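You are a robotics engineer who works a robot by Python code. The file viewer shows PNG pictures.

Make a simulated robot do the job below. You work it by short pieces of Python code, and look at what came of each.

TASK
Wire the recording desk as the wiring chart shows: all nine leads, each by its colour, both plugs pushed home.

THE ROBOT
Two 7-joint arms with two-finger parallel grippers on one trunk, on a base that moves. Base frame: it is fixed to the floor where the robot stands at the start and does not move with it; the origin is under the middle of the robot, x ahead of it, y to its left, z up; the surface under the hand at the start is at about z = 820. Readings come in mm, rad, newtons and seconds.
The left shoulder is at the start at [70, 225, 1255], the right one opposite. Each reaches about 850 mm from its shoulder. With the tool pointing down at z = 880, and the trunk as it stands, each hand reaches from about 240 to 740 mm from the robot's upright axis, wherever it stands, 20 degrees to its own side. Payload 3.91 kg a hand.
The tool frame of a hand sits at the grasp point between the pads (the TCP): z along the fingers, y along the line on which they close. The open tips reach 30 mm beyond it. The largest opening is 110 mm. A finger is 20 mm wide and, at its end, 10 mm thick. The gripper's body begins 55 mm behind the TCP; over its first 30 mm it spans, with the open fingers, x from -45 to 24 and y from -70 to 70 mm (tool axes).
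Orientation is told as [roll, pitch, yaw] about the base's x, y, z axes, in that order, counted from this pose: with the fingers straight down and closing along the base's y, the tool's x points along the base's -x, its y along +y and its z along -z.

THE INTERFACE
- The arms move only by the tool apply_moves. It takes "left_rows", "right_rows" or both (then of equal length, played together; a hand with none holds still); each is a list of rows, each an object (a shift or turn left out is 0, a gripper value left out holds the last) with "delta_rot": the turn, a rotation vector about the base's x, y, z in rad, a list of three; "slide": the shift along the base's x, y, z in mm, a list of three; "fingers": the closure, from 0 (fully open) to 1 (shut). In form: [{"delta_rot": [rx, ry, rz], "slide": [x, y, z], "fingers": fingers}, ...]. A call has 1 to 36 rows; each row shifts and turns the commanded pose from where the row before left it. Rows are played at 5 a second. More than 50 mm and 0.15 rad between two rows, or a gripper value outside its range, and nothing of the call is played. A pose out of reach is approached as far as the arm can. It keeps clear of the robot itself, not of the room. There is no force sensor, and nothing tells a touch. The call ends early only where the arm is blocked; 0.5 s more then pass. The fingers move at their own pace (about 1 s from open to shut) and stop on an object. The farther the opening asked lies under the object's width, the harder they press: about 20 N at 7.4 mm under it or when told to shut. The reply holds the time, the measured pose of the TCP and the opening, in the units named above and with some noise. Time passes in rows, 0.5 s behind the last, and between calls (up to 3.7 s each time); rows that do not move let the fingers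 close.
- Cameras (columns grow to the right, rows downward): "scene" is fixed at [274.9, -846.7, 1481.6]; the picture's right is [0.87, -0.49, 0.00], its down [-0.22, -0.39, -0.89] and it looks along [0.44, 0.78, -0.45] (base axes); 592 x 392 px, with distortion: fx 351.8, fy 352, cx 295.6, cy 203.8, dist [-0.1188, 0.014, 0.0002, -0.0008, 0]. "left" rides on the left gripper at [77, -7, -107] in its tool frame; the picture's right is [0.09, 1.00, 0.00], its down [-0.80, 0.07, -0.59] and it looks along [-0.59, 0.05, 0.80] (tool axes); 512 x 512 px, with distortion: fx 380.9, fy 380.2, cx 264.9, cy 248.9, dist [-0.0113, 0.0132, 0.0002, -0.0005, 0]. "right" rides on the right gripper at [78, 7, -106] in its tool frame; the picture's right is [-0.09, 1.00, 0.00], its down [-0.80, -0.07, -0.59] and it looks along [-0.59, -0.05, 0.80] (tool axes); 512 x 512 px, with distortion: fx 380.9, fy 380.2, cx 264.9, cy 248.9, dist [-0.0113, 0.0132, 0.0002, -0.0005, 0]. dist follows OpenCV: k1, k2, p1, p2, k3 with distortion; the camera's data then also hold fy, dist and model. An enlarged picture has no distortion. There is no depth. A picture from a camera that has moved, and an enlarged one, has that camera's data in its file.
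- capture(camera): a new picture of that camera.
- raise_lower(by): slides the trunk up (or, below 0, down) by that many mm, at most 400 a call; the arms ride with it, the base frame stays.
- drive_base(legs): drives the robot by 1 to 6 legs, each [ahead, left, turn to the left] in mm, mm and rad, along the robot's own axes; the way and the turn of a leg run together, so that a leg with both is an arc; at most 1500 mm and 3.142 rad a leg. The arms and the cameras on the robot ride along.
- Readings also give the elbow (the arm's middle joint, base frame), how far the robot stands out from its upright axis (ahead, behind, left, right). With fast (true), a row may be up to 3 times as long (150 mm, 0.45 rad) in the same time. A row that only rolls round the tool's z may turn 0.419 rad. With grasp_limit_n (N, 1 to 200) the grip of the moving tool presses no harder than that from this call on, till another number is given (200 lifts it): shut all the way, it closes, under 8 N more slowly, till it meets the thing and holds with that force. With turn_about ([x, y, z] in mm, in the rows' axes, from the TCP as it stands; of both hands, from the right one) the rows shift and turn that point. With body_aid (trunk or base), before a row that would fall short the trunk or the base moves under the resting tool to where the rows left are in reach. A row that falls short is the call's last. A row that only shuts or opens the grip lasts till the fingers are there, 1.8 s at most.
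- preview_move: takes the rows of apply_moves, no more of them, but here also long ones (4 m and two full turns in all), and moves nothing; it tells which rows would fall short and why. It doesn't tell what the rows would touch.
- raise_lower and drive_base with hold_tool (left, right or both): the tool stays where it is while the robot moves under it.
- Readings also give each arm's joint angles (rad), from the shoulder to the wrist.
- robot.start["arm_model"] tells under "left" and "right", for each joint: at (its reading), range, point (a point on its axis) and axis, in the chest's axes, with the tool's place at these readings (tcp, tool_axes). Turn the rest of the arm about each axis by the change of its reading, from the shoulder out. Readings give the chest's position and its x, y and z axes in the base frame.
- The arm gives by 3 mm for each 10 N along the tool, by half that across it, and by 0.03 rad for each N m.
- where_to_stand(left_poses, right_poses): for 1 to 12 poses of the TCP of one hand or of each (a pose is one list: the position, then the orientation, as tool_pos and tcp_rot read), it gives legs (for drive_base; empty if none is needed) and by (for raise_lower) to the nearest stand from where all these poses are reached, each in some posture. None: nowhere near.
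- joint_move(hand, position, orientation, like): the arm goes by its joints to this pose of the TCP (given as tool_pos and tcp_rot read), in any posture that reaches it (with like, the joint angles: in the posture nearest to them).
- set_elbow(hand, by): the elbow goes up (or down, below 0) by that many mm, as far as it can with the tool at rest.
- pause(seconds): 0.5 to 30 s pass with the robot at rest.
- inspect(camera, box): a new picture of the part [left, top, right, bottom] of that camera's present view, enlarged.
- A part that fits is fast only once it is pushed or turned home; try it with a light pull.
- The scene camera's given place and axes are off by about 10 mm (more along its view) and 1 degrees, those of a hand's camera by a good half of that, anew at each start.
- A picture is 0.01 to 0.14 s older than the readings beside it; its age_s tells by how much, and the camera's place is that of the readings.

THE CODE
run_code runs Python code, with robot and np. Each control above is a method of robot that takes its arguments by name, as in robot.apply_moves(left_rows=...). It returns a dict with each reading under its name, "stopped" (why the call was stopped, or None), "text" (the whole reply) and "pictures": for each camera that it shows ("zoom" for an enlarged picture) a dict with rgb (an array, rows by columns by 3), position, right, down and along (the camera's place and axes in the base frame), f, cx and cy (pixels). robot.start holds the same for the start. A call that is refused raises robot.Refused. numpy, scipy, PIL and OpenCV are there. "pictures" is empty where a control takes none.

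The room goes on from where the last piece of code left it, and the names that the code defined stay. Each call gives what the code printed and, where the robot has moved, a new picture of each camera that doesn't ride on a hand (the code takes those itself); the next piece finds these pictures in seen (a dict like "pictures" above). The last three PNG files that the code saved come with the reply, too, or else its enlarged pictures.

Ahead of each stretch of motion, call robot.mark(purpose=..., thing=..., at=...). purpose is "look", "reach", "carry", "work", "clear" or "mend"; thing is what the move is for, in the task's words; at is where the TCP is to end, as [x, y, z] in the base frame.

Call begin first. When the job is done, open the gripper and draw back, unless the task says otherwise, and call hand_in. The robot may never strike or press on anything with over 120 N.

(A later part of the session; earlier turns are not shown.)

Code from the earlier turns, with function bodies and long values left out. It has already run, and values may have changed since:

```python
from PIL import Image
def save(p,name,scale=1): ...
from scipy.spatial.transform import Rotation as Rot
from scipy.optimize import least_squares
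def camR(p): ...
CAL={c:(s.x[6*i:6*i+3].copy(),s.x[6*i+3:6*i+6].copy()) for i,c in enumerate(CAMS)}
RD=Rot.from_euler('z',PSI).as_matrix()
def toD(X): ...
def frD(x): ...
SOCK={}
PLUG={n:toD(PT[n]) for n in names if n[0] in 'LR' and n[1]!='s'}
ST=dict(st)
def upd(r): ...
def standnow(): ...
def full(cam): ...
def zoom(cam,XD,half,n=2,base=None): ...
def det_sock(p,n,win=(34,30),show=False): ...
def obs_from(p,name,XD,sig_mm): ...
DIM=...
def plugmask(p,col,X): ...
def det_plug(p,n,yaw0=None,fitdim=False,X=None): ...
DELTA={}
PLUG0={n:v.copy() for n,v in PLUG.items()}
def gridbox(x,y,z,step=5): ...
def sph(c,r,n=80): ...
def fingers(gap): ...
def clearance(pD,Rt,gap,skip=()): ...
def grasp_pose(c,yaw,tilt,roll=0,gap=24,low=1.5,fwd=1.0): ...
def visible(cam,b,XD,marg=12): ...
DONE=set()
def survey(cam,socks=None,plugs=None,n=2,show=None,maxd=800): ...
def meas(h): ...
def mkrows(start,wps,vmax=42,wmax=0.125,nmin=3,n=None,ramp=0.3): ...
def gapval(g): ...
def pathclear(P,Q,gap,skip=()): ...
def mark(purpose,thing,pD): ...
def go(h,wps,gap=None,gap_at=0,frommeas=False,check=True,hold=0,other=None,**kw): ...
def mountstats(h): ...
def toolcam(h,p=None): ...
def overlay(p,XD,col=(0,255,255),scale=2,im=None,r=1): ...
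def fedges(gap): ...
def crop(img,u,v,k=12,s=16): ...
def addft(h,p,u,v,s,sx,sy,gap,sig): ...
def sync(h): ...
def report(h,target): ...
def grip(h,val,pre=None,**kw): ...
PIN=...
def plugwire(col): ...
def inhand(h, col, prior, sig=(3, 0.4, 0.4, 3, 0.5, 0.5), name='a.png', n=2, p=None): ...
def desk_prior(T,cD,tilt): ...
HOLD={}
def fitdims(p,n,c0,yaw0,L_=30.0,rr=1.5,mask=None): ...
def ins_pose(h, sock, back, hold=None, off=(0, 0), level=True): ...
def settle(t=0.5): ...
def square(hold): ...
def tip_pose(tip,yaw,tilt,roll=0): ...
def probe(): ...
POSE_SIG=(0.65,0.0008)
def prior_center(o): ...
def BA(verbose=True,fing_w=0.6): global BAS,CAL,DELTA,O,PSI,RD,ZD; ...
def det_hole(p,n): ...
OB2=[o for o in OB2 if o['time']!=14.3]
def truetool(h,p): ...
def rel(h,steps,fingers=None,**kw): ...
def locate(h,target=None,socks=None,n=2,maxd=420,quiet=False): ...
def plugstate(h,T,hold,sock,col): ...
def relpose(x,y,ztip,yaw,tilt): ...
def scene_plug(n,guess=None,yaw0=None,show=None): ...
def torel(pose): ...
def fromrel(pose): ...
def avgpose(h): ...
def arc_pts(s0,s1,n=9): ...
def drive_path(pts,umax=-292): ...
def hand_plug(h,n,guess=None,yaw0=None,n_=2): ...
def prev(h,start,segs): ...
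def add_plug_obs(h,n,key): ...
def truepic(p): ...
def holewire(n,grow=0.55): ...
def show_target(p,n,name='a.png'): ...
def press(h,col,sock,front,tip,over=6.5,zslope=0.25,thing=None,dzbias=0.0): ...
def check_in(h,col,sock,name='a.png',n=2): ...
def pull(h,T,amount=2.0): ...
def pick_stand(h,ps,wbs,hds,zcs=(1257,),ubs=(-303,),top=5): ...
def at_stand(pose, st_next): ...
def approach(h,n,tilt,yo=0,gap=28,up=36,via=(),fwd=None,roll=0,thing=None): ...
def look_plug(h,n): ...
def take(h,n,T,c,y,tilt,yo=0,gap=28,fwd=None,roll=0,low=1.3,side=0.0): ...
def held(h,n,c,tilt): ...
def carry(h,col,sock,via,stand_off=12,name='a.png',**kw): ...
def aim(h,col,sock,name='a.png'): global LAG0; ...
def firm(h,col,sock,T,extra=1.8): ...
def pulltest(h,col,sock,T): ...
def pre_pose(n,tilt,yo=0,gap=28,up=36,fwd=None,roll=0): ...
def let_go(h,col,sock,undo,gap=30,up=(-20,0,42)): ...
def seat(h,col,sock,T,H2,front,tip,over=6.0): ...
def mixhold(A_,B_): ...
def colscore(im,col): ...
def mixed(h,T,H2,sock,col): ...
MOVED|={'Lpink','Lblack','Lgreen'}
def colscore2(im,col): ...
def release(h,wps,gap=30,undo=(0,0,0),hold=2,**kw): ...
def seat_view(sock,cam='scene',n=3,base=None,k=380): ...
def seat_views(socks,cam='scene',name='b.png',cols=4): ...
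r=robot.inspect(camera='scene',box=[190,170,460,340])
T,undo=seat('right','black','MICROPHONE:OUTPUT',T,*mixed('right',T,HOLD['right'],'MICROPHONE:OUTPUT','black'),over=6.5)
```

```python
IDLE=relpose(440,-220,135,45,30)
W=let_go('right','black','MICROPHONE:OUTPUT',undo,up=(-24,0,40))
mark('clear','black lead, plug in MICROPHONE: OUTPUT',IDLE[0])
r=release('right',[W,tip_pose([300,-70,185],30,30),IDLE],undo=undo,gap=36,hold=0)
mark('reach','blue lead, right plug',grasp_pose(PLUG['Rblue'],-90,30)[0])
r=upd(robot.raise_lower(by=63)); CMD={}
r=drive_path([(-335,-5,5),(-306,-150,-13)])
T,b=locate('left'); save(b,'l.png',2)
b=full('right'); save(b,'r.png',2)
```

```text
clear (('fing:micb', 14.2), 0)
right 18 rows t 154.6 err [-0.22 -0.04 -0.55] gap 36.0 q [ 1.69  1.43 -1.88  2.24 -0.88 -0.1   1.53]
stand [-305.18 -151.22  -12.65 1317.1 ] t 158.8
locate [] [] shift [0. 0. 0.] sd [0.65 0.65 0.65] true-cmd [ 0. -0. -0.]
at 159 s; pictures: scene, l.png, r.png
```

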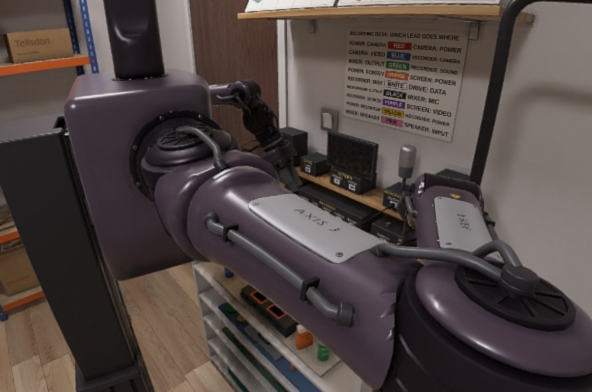

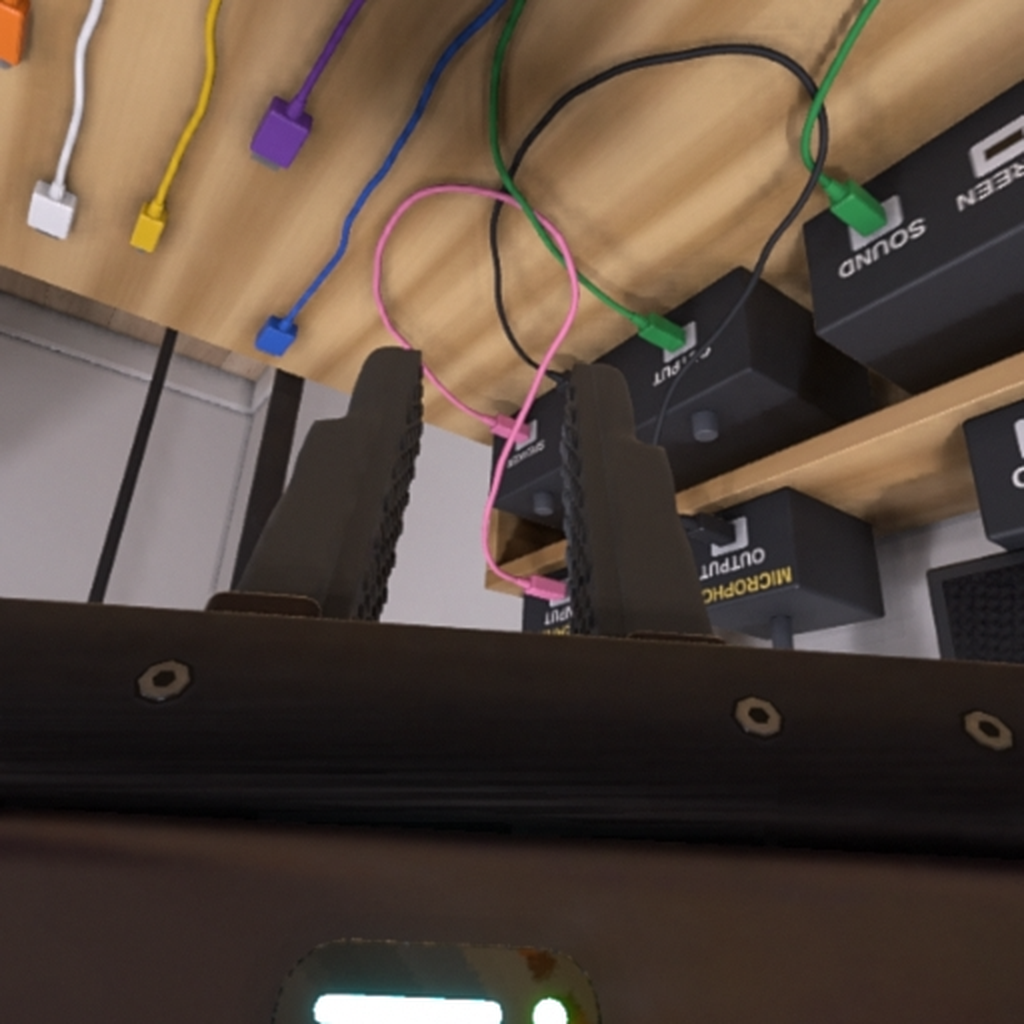

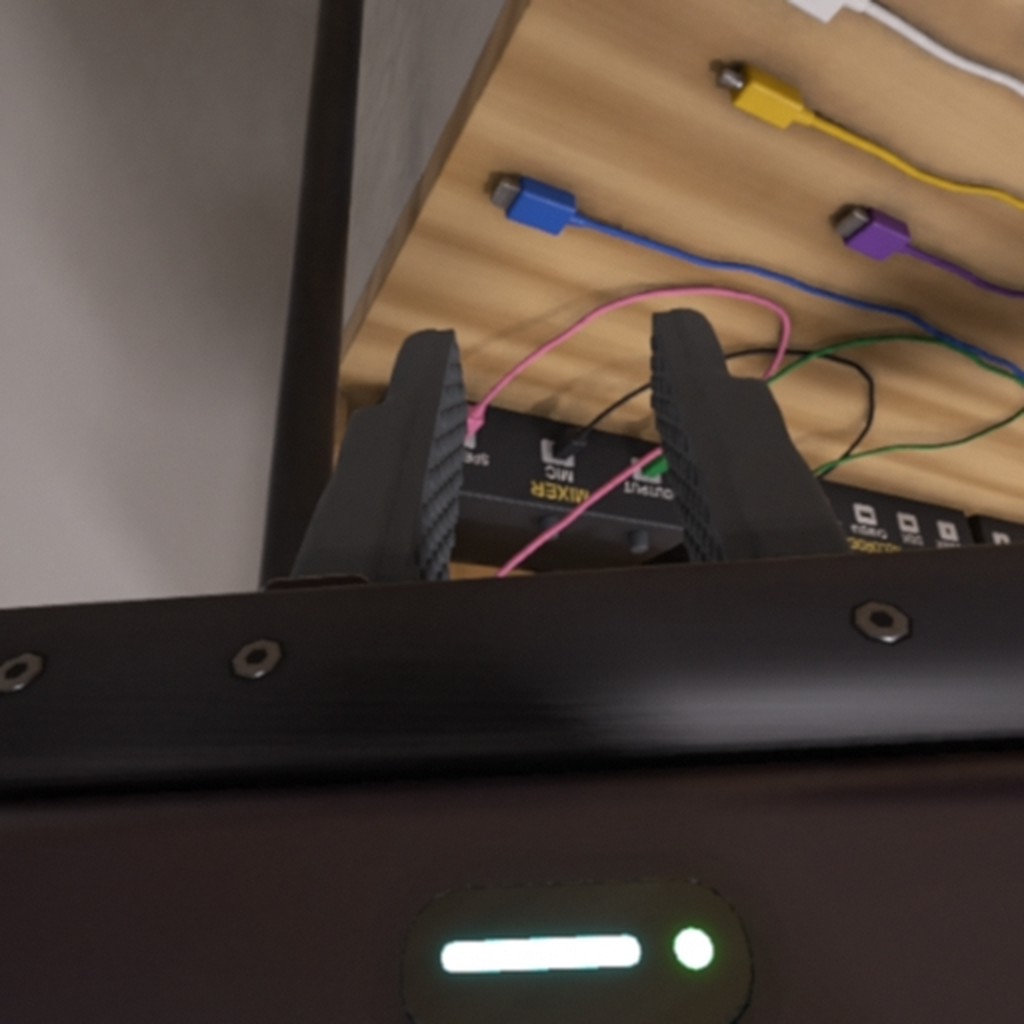

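```python
survey('left',socks=[],maxd=560); survey('right',maxd=700); BA(verbose=False)
def locate(h,target=None,socks=None,n=2,maxd=420,quiet=False,plugs=True):
    b=full(h); obs=[]; out=[]
    for nm in (socks if socks is not None else [k for k in SOCK if k not in DONE]):
        dist=np.linalg.norm(frD(SOCK[nm])-b['position'])
        if not visible(h,b,SOCK[nm],marg=4) or dist>maxd or (SOCK[nm][0]-toD(b['position'])[0])/dist<0.25: continue
        p=zoom(h,SOCK[nm],24,n=n,base=b); d=det_sock(p,nm,win=(22,17)); sg=0.08+dist/5000
        if d is None or abs(d['wh'][0]-26.42)>0.45 or abs(d['wh'][1]-18.45)>0.4 or np.linalg.norm(d['hole']-d['plate'])>1.3:
            d=det_hole(p,nm); sg+=0.06
            if d is None: out.append((nm,None)); continue
        obs.append(obs_from(p,nm,d['plate'],sg))
    if plugs:
        for nm in [k for k in PLUG if k not in MOVED]:
            dist=np.linalg.norm(frD(PLUG0[nm])-b['position'])
            if not visible(h,b,PLUG0[nm],marg=25) or dist>330: continue
            p=zoom(h,PLUG0[nm],32,n=n,base=b); d=det_plug(p,nm,X=PLUG0[nm])
            if d is None or d['med']>0.2 or np.linalg.norm(d['c']-PLUG0[nm])>5: out.append((nm,None)); continue
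            obs.append(obs_from(p,nm,d['c'],0.3))
    v=dict(cam=h,t=np.array(b['position']),R=camR(b),tool=(np.array(ST[h+'_tool_pos']),np.array(ST[h+'_tcp_rot']))); V0=prior_center(v)
    dt,dr=CAL[h]; dR=Rot.from_rotvec(dr).as_matrix()
    def f(V):
        r=[(V-V0)/np.r_[[POSE_SIG[0]]*3,[POSE_SIG[1]]*3]]
        for o in obs:
            X=SOCK[o['name']] if o['name'] in SOCK else PLUG0[o['name']]
            c=dR.T@(Rot.from_rotvec(V[3:]).as_matrix().T@(o['R'].T@(frD(X)-o['t']-V[:3]))-dt); r.append((c[:2]/c[2]-o['xy'])/o['sig'])
        return np.concatenate(r)
    so=least_squares(f,V0,x_scale=[1,1,1,.001,.001,.001],loss='soft_l1',f_scale=2.); DELTA[(h,ST['time'])]=so.x
    b['time']=ST['time']; b['cam']=h; T=truetool(h,b); sd=np.sqrt(np.diag(RD.T@np.linalg.inv(so.jac.T@so.jac)[:3,:3]@RD))
    good=[o for i,o in enumerate(obs) if np.linalg.norm(so.fun[6+2*i:8+2*i])<4]
    if len(good)>1: OB2[:]=[o for o in OB2 if not(o['cam']==h and o['time']==ST['time'])]+good
    if not quiet: print('locate',[(o['name'],so.fun[6+2*i:8+2*i].round(1).tolist()) for i,o in enumerate(obs)],out,'shift',(so.x-V0)[:3]@RD,'sd',sd,'true-cmd',T[0]-CMD[h][0] if h in CMD else None)
    return T,b
T,c,y=approach('left','Rblue',30,gap=36,via=[tip_pose([200,-200,150],-78,30)])
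```

```text
left [('Rpurple', [0.2, 1.3], -90.9), ('Rwhite', [0.07, 1.15], -90.2), ('Ryellow', [0.33, 1.83], -90.3)]
right [('Rblue', [-0.92, -0.89], -90.0), ('Rpurple', [-0.75, -1.24], -91.3), ('Ryellow', [-0.77, -1.41], -90.1)]
ZD 819.66+-0.43 psi 12.190+-0.031 uU 435.10 zL 29.64 zU 149.43 O [546.66 -48.87 819.66] sd uL 0.22 rms 0.34 160 worst [('MIXER:MIC', 'left', 58.6, 1.4), ('POWER:CAMERA', 'right', 16.3, 1.2)]
clear at grasp [('fing:pole', 71.1), ('body:pole', 88.7)]
path (('fing:desk', 37.3), 13)
left 14 rows t 161.8 err [ 0.35 -0.13  0.26] [-0.08  0.05  0.3 ] gap 36.0 q [ 0.98  0.15 -1.25  1.03 -0.98 -0.26  0.78]
locate [('Rblue', [0.0, 0.2])] [] shift [ 0.09 -0.2   0.24] sd [0.29 0.54 0.48] true-cmd [ 0.12  0.72 -0.38]
Rblue [ 210.25 -383.74    6.  ] was [ 210.27 -383.83    6.  ] -90.0 med 0.08
at 162 s; pictures: scene, a.png
```

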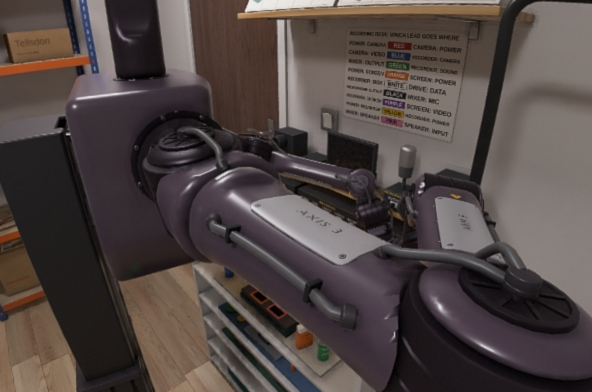

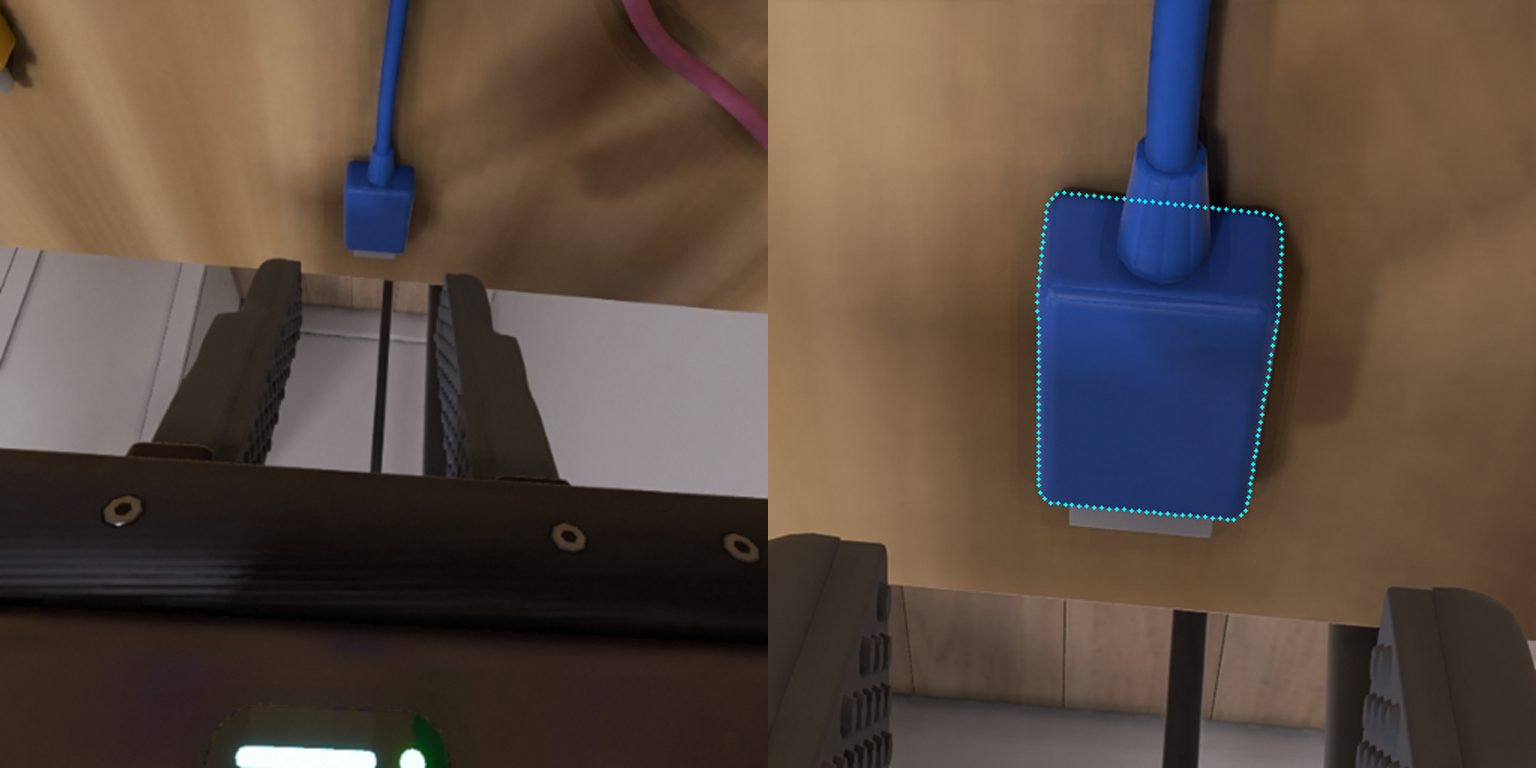

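```python
import inspect as _insp
print(c,y,T[0])
G_=grasp_pose(c,y,30,0,gap=36,low=1.3,fwd=2.0)
mark('reach','blue lead, right plug',G_[0])
T=take('left','Rblue',T,c,y,30,gap=36,fwd=2.0)
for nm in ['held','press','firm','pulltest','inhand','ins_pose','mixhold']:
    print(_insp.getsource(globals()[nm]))
```

```text
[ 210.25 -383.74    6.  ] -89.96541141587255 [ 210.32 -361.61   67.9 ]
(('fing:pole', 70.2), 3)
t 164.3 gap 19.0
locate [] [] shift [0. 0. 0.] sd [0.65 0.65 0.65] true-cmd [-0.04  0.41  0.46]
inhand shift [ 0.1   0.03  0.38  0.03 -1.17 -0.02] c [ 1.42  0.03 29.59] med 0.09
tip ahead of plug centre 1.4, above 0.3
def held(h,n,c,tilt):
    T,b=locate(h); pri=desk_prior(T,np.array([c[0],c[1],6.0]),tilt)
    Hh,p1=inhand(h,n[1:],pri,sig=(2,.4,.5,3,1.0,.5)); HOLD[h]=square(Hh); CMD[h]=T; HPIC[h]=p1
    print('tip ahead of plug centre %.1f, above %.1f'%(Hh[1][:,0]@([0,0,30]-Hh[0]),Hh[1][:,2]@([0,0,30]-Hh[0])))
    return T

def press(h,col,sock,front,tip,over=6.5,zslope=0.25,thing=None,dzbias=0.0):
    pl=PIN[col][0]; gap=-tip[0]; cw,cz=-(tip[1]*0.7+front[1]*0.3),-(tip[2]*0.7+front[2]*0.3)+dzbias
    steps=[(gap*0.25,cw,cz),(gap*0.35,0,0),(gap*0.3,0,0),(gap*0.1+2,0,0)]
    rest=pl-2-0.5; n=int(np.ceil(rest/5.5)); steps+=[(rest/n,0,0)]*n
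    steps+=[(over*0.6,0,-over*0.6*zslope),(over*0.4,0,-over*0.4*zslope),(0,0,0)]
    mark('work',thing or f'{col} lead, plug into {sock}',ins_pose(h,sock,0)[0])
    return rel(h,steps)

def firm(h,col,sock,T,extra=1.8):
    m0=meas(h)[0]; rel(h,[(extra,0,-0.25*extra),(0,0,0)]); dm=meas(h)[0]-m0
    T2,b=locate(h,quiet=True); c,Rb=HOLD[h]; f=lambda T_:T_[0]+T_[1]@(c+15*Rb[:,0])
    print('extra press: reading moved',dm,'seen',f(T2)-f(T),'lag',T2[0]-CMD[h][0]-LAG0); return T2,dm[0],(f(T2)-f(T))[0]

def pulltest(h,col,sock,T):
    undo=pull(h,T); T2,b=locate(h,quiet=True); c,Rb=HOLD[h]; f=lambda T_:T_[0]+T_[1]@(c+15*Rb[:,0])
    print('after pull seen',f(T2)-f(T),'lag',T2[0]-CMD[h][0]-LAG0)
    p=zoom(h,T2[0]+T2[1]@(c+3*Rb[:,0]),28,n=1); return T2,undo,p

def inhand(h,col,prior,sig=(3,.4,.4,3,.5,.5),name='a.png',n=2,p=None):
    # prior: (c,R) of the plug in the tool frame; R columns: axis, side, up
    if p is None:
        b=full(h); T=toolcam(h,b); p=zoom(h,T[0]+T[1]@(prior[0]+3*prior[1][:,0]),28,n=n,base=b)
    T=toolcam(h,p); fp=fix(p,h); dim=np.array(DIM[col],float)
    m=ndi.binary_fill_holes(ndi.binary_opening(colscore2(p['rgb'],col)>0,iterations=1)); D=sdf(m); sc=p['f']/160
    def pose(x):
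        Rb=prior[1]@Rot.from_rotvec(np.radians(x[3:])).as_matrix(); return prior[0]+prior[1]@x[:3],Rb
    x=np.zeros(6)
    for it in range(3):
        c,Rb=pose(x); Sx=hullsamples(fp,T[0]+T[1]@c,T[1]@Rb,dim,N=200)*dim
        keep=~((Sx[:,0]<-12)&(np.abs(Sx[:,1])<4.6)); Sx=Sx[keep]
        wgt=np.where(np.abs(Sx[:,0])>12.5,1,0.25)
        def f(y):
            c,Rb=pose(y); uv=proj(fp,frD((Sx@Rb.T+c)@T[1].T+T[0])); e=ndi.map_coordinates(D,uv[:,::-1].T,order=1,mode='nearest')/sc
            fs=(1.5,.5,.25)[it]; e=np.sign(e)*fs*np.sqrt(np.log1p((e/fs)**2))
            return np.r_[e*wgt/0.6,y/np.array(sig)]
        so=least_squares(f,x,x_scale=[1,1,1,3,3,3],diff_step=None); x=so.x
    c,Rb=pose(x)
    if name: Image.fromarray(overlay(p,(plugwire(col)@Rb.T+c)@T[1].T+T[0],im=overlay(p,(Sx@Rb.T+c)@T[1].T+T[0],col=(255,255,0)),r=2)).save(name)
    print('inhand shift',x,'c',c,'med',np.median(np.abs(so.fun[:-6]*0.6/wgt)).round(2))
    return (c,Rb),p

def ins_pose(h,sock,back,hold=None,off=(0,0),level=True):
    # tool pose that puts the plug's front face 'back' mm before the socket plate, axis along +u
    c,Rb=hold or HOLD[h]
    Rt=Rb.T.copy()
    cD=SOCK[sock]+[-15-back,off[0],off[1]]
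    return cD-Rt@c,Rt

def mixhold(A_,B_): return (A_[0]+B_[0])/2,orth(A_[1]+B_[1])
at 164 s; pictures: scene, a.png
```

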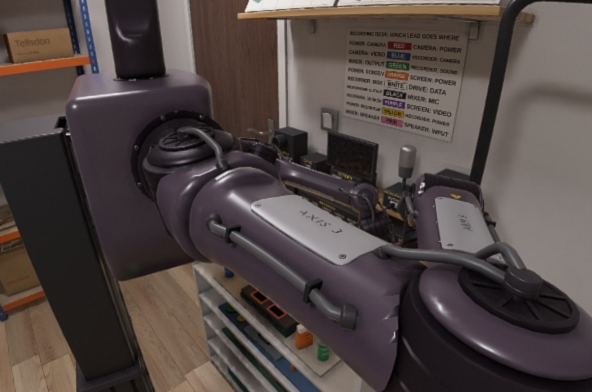

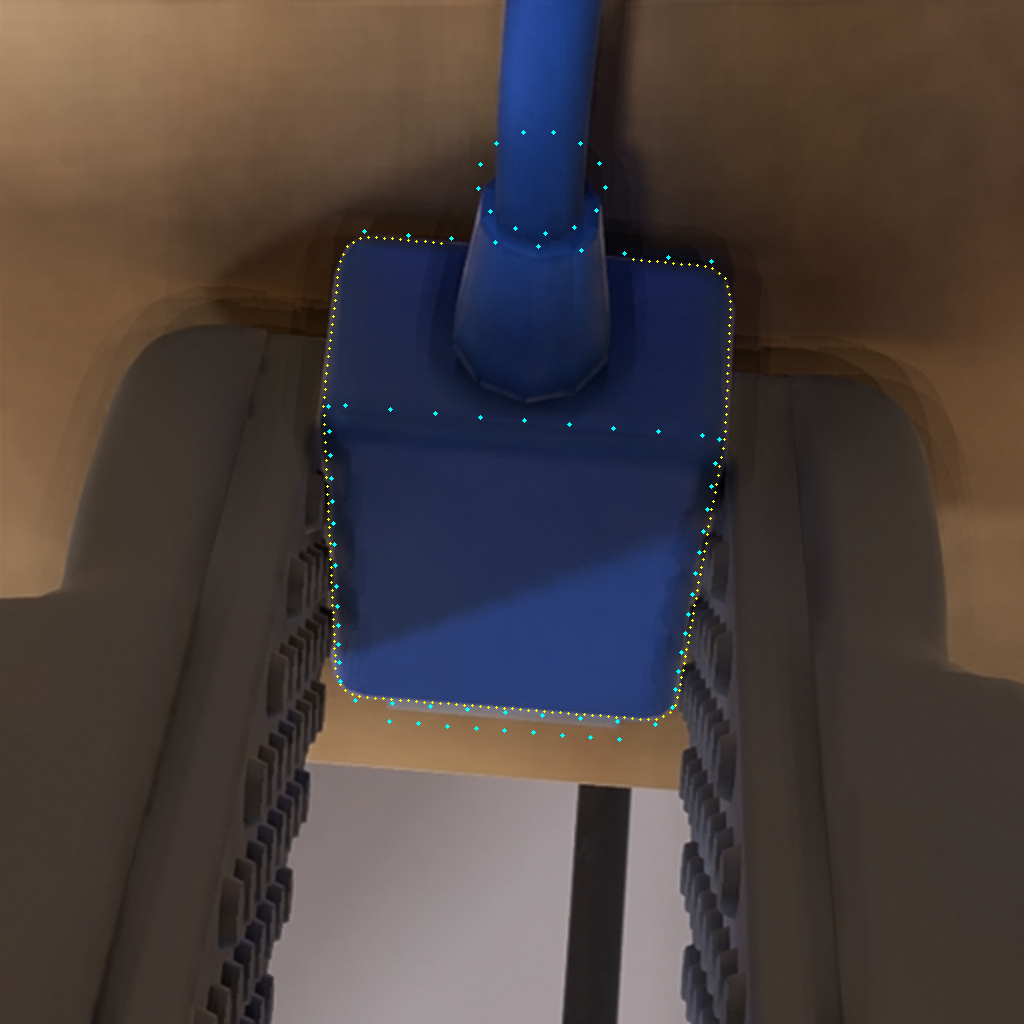

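```python
bl=full('left'); br=full('right'); save(bl,'a.png',2); save(br,'b.png',2)
print(PIN, DIM, SOCK['RECORDER:CAMERA'], CMD['left'][0], standnow())
```

```text
{'red': (9, 5.5, 5.5), 'orange': (9, 5.5, 5.5), 'yellow': (9, 5.5, 5.5), 'green': (14, 3.5, 3.5), 'pink': (14, 3.5, 3.5), 'black': (30, 6.35, 6.35), 'blue': (9, 14, 4.5), 'purple': (9, 14, 4.5), 'white': (9, 12, 4.5)} {'red': [29.8, 12.5, 11.3], 'orange': [29.8, 12.5, 11.3], 'yellow': [29.8, 12.5, 11.3], 'green': [29.8, 12.5, 11.3], 'pink': [29.8, 12.5, 11.3], 'black': [29.8, 12.5, 11.3], 'blue': [29.6, 19.7, 11.3], 'purple': [29.6, 19.7, 11.3], 'white': [29.6, 19.7, 11.3]} [400.03  61.57  29.63] [ 210.2  -370.33   32.74] [-305.15 -151.1   -12.65 1316.4 ]
at 164 s; pictures: a.png, b.png
```

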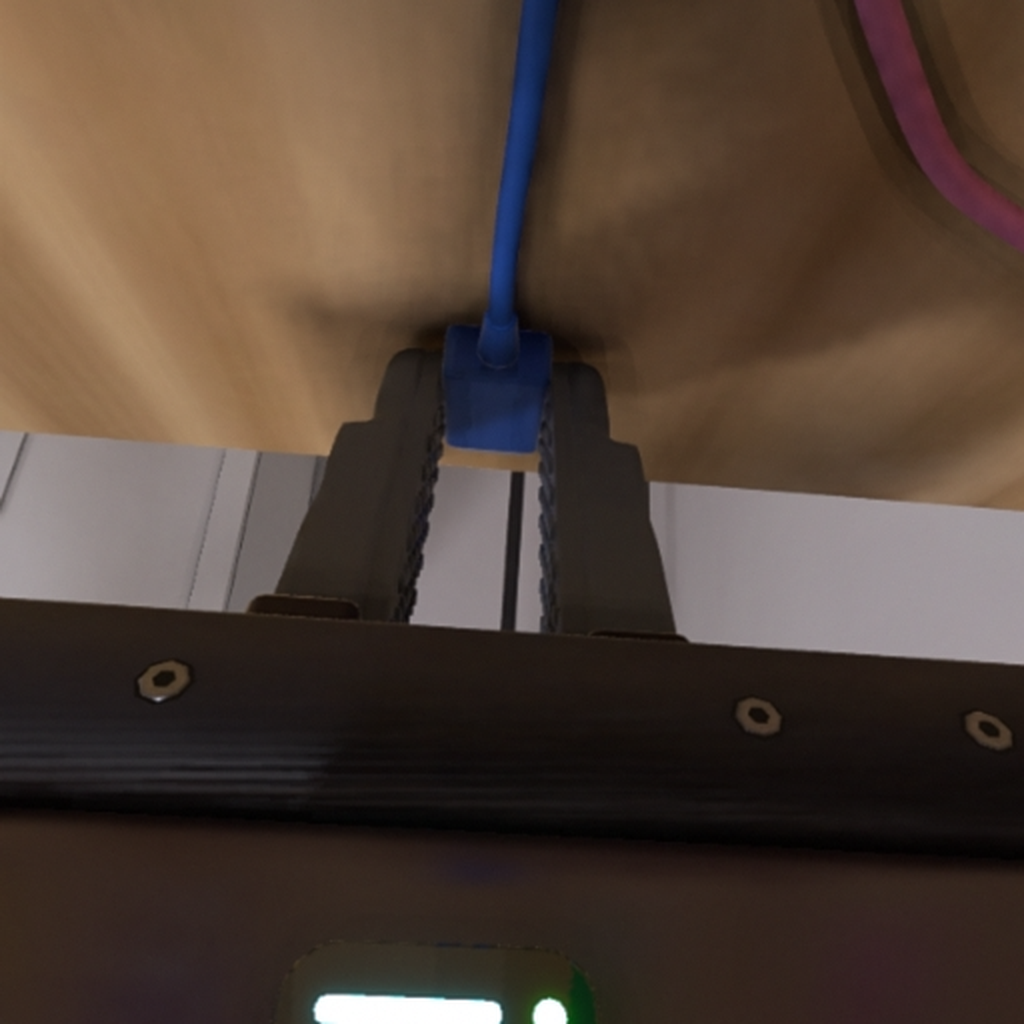

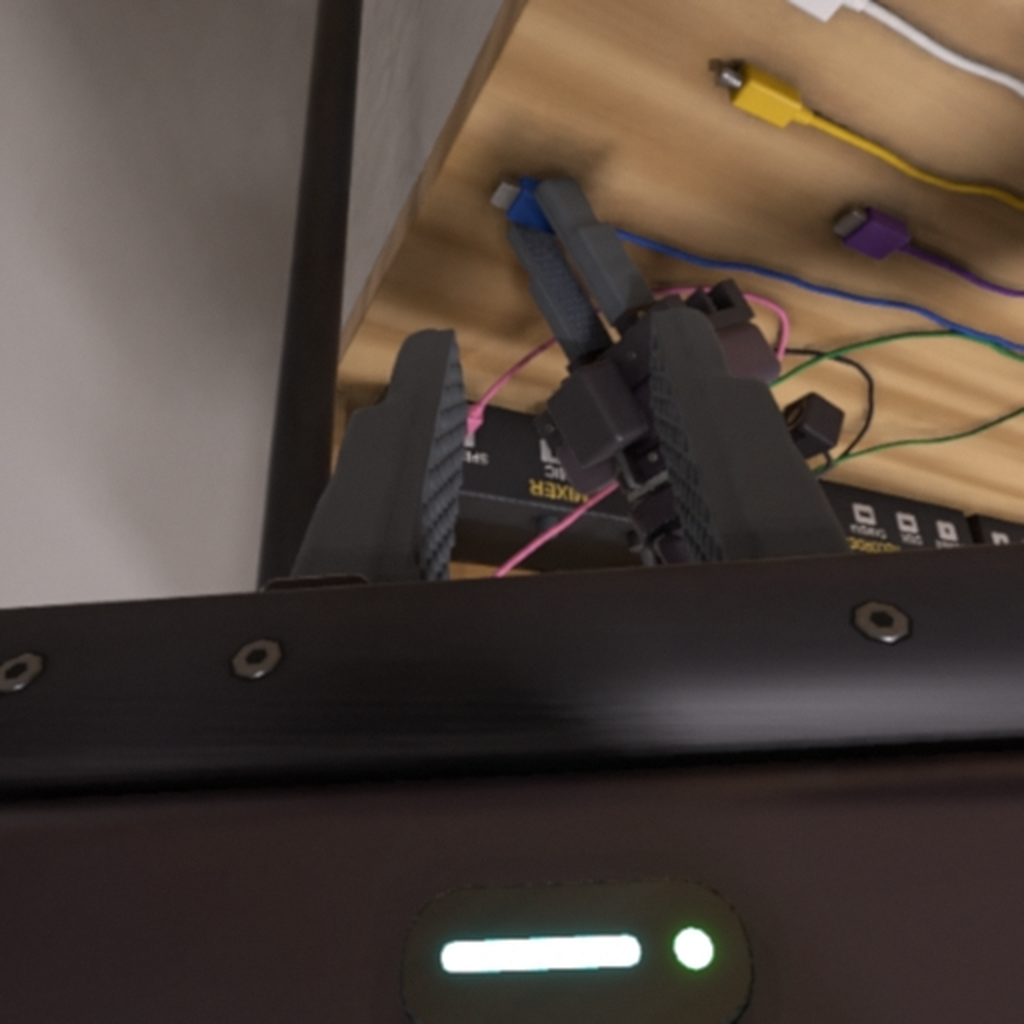

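```python
via=[tip_pose([210,-365,60],-88,30),tip_pose([215,-180,135],-58,30),tip_pose([268,20,112],-16,30),tip_pose([335,60,48],-1,30)]
T,H2,front,tip,p2=carry('left','blue','RECORDER:CAMERA',via,ramp=0.22)
```

```text
path (('fing:rec', 25.8), 19) pin max u 388.0 min z 6.7
left 21 rows t 168.8 err [-1.49  1.45  0.81] [ 0.35 -0.05 -0.08] gap 19.0 q [ 0.67  0.91 -0.93  1.39 -0.77 -0.64  1.74]
locate [('RECORDER:POWER', [0.4, -0.5]), ('RECORDER:DISK', [-1.4, 0.9]), ('RECORDER:CAMERA', [-0.4, 0.9]), ('RECORDER:SCREEN', [0.4, -0.6])] [] shift [ 0.51 -0.83 -0.17] sd [0.17 0.18 0.16] true-cmd [-1.08  0.85  0.54]
inhand shift [ 0.04 -0.02  0.14  0.28 -0.23 -0.14] c [ 1.31  0.01 29.48] med 0.06
front [-22.04   0.92   0.75] pin tip [-13.04   0.88   0.79] yaw -0.2 pitch(up) 0.2 roll 0.6
at 169 s; pictures: scene, a.png
```

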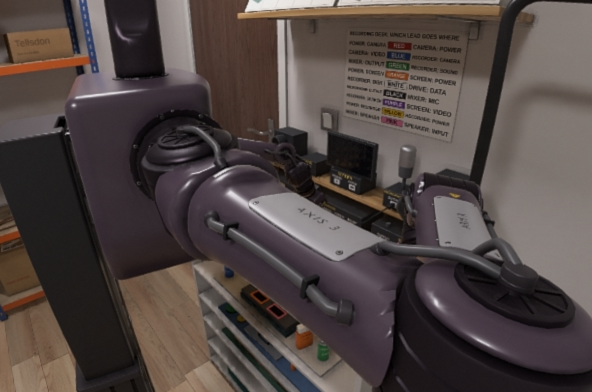

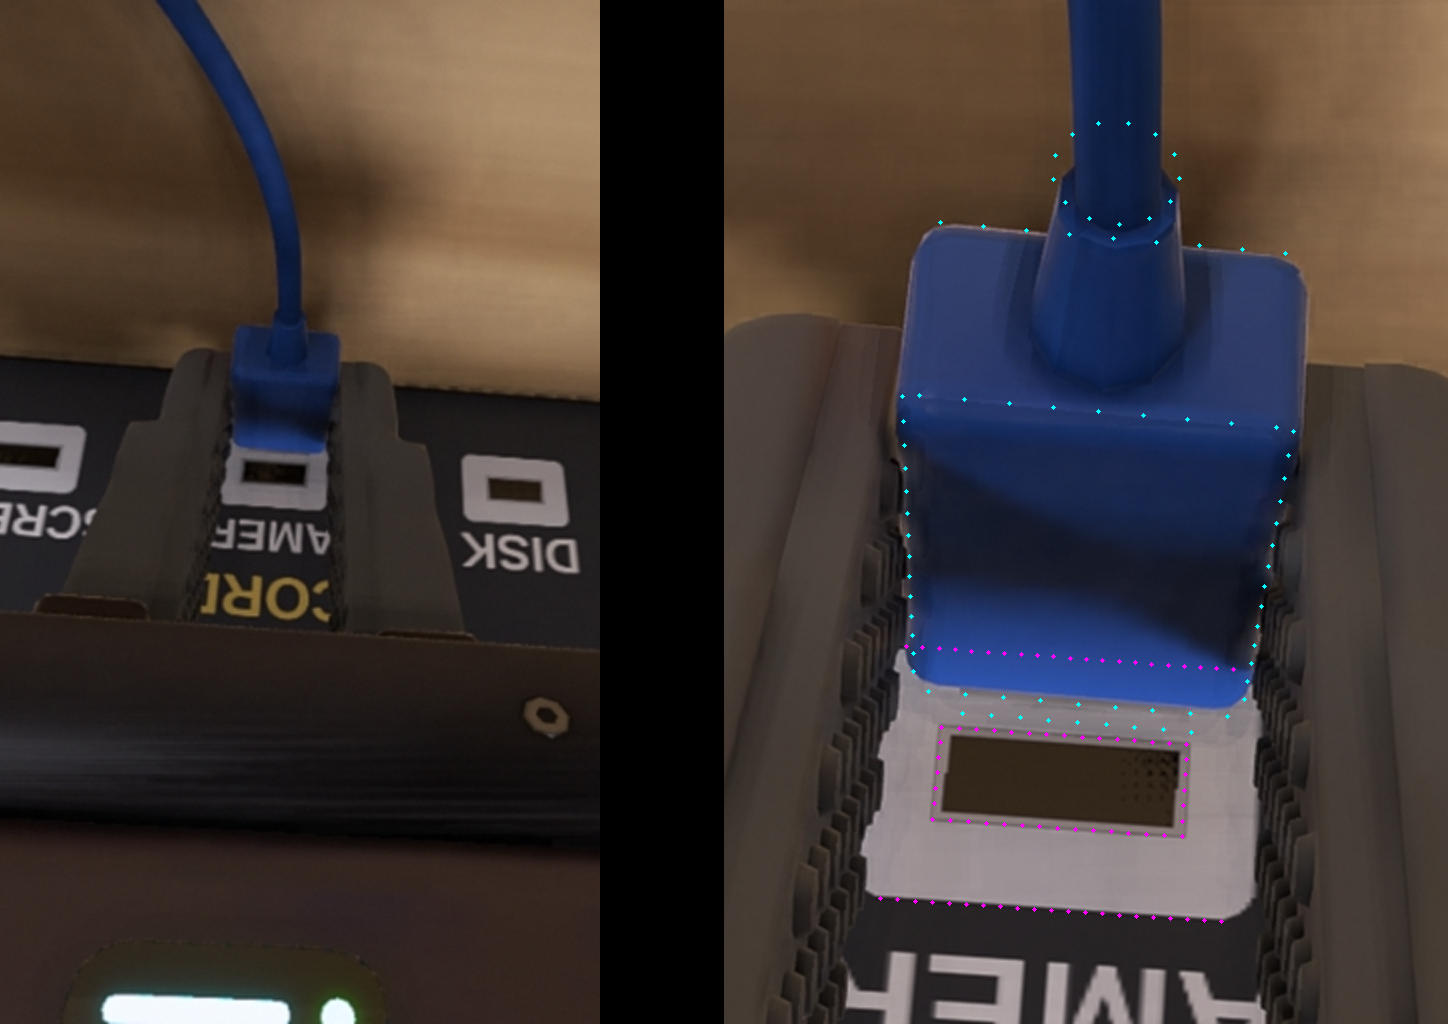

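```python
T,undo=seat('left','blue','RECORDER:CAMERA',T,*mixed('left',T,H2,'RECORDER:CAMERA','blue'),over=6.5)
```

```text
front [-22.06   0.94   0.65] pin tip [-13.06   0.91   0.67] yaw -0.2 pitch(up) 0.1 roll 0.5
t 170.7 gap 19.0 read-cmd [-5.35  0.21  3.2 ]
locate [('RECORDER:DISK', [-0.1, -0.2]), ('RECORDER:SCREEN', [-0.1, -0.0])] [('RECORDER:POWER', None), ('RECORDER:CAMERA', None)] shift [-0.38 -0.82 -0.62] sd [0.27 0.19 0.21] true-cmd [-5.82  0.83  2.15]
front [ 1.1   0.01 -0.21] pin tip [10.1  -0.02 -0.24] yaw -0.2 pitch(up) -0.2 roll 0.5
lag [-4.74 -0.02  1.61]
t 171.2 gap 19.0 read-cmd [-7.1  -0.01  3.55]
extra press: reading moved [ 0.06 -0.22 -0.1 ] seen [-0.49 -0.04 -0.08] lag [-7.01 -0.14  1.99]
front [ 0.61 -0.03 -0.28] pin tip [ 9.61 -0.05 -0.32] yaw -0.1 pitch(up) -0.3 roll 0.5
t 172.6 gap 18.9 read-cmd [1.72 0.04 1.16]
pull [-9.01  0.    2.19] reading moved [-0.2   0.04 -0.2 ]
after pull seen [ 0.23 -0.02  0.06] lag [ 2.02 -0.21 -0.37]
at 173 s; pictures: scene, a.png
```

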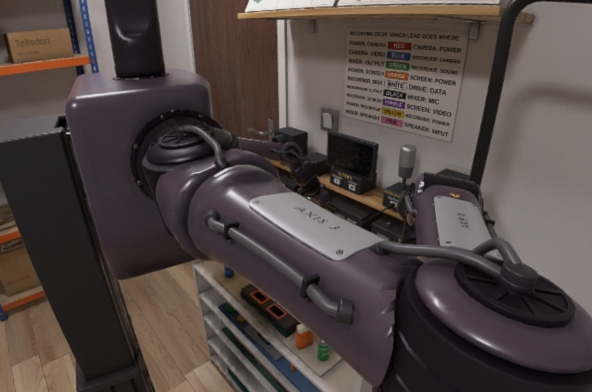

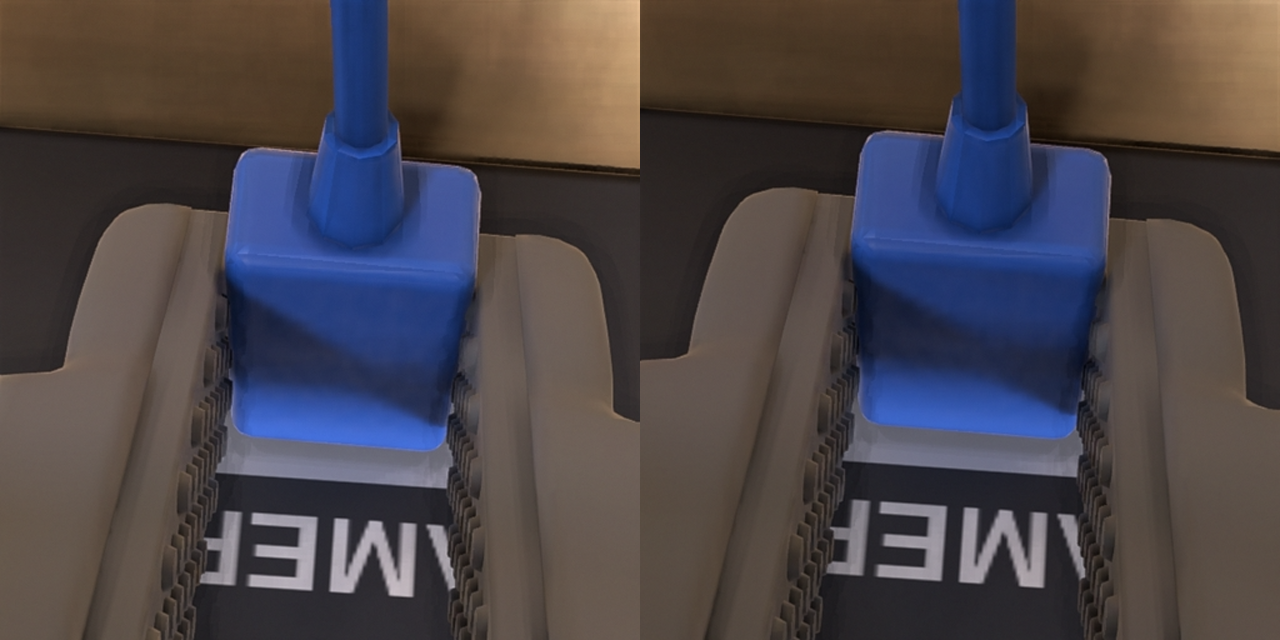

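```python
br=full('right'); save(br,'a.png',2)
try:
    c_,y_,im_,q_=hand_plug('right','Rpurple'); Image.fromarray(im_).save('b.png')
except Exception as e: print(e)
```

```text
Rpurple [ 152.2  -216.91    6.  ] was [ 153.   -216.24    6.05] -89.3 med 0.13
at 173 s; pictures: a.png, b.png
```

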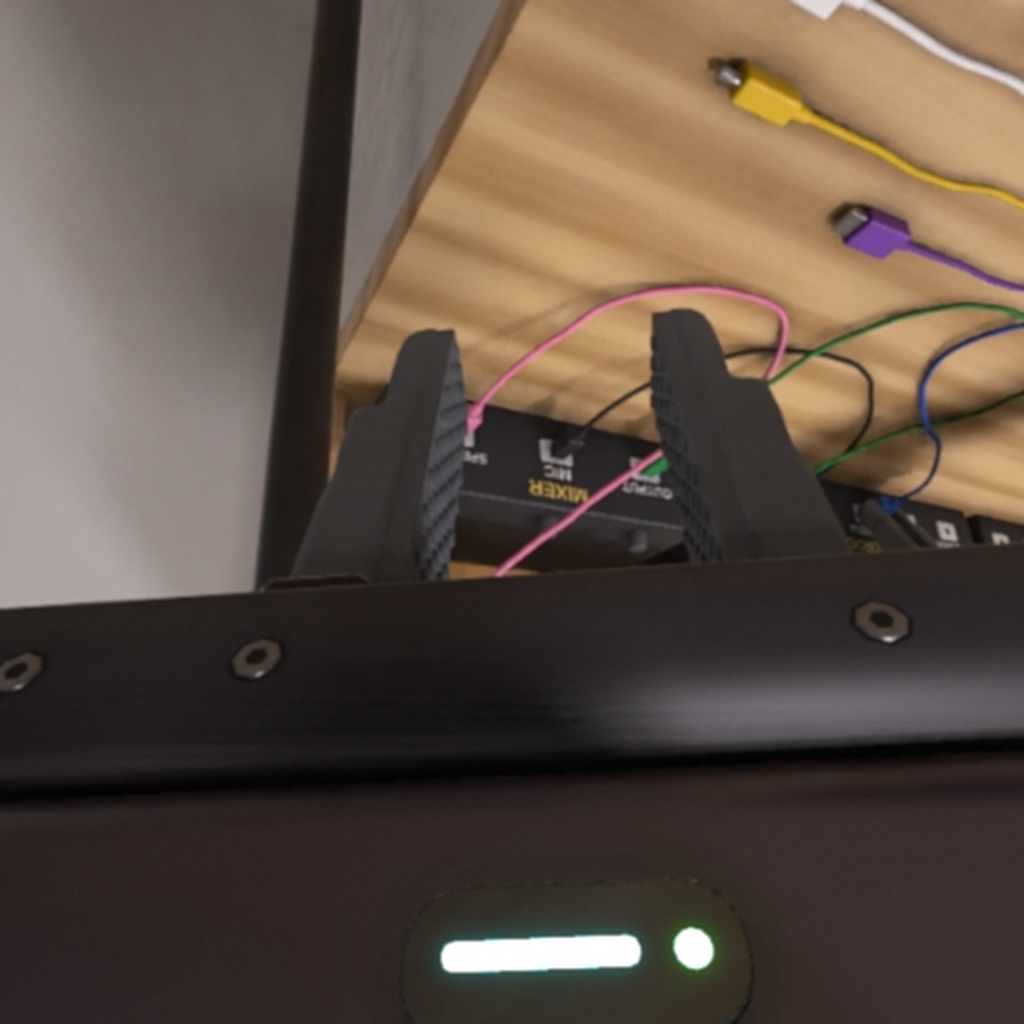

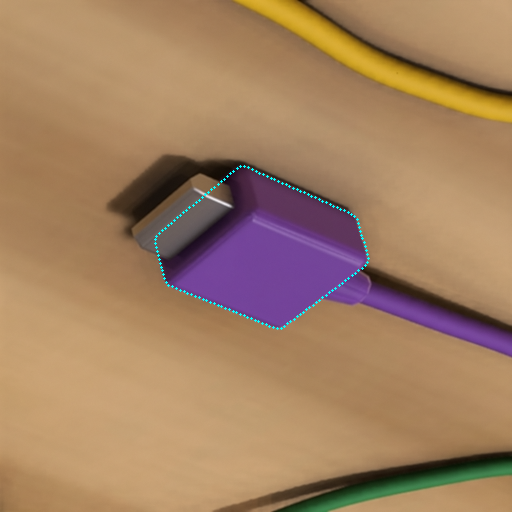

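```python
pre,G=pre_pose('Rpurple',30,gap=34,fwd=2.0)
W=let_go('left','blue','RECORDER:CAMERA',undo,up=(-20,0,42))
mark('reach','purple lead, right plug',G[0])
release('left',[W,tip_pose([285,10,135],-25,30),tip_pose([180,-160,105],-75,30),pre],undo=undo,gap=34,ramp=0.25)
T,c,y=look_plug('left','Rpurple')
```

```text
clear (('fing:rec', 10.7), 0)
left 23 rows t 177.9 err [-1.45 -0.88  0.76] gap 34.1 q [ 0.73  0.7  -1.12  1.67 -1.   -0.29  0.79]
locate [('Rpurple', [0.4, 0.1])] [('Rorange', None), ('Rwhite', None), ('Ryellow', None)] shift [ 0.72 -0.12  0.11] sd [0.31 0.53 0.47] true-cmd [-0.52 -0.27 -0.05]
Rpurple [ 152.88 -216.2     6.  ] was [ 153.   -216.24    6.05] -89.0 med 0.21
at 178 s; pictures: scene, a.png
```

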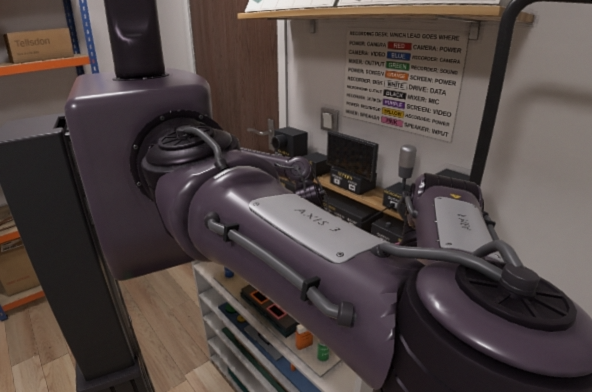

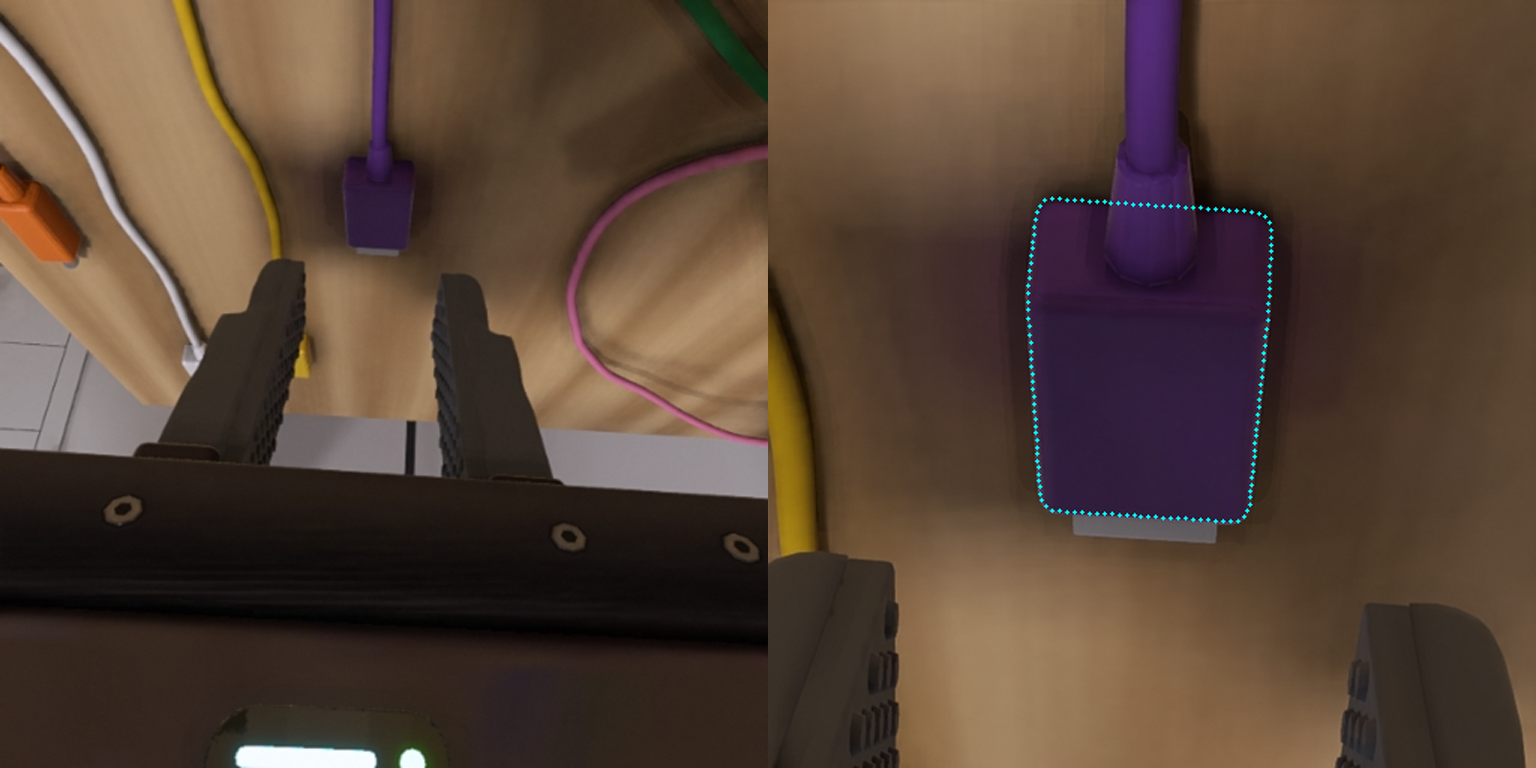

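```python
T=take('left','Rpurple',T,c,y,30,gap=34,fwd=2.0,side=0.8)
br=full('right'); save(br,'b.png',2)
```

```text
(('body:mixer', 191.1), 4)
t 179.8 gap 19.2
locate [] [('Ryellow', None)] shift [0. 0. 0.] sd [0.65 0.65 0.65] true-cmd [-0.65 -0.05 -0.38]
inhand shift [-1.03  0.14  0.4  -0.31 -1.57 -0.06] c [ 2.43  0.14 28.04] med 0.24
tip ahead of plug centre 3.1, above -0.6
at 180 s; pictures: scene, a.png, b.png
```

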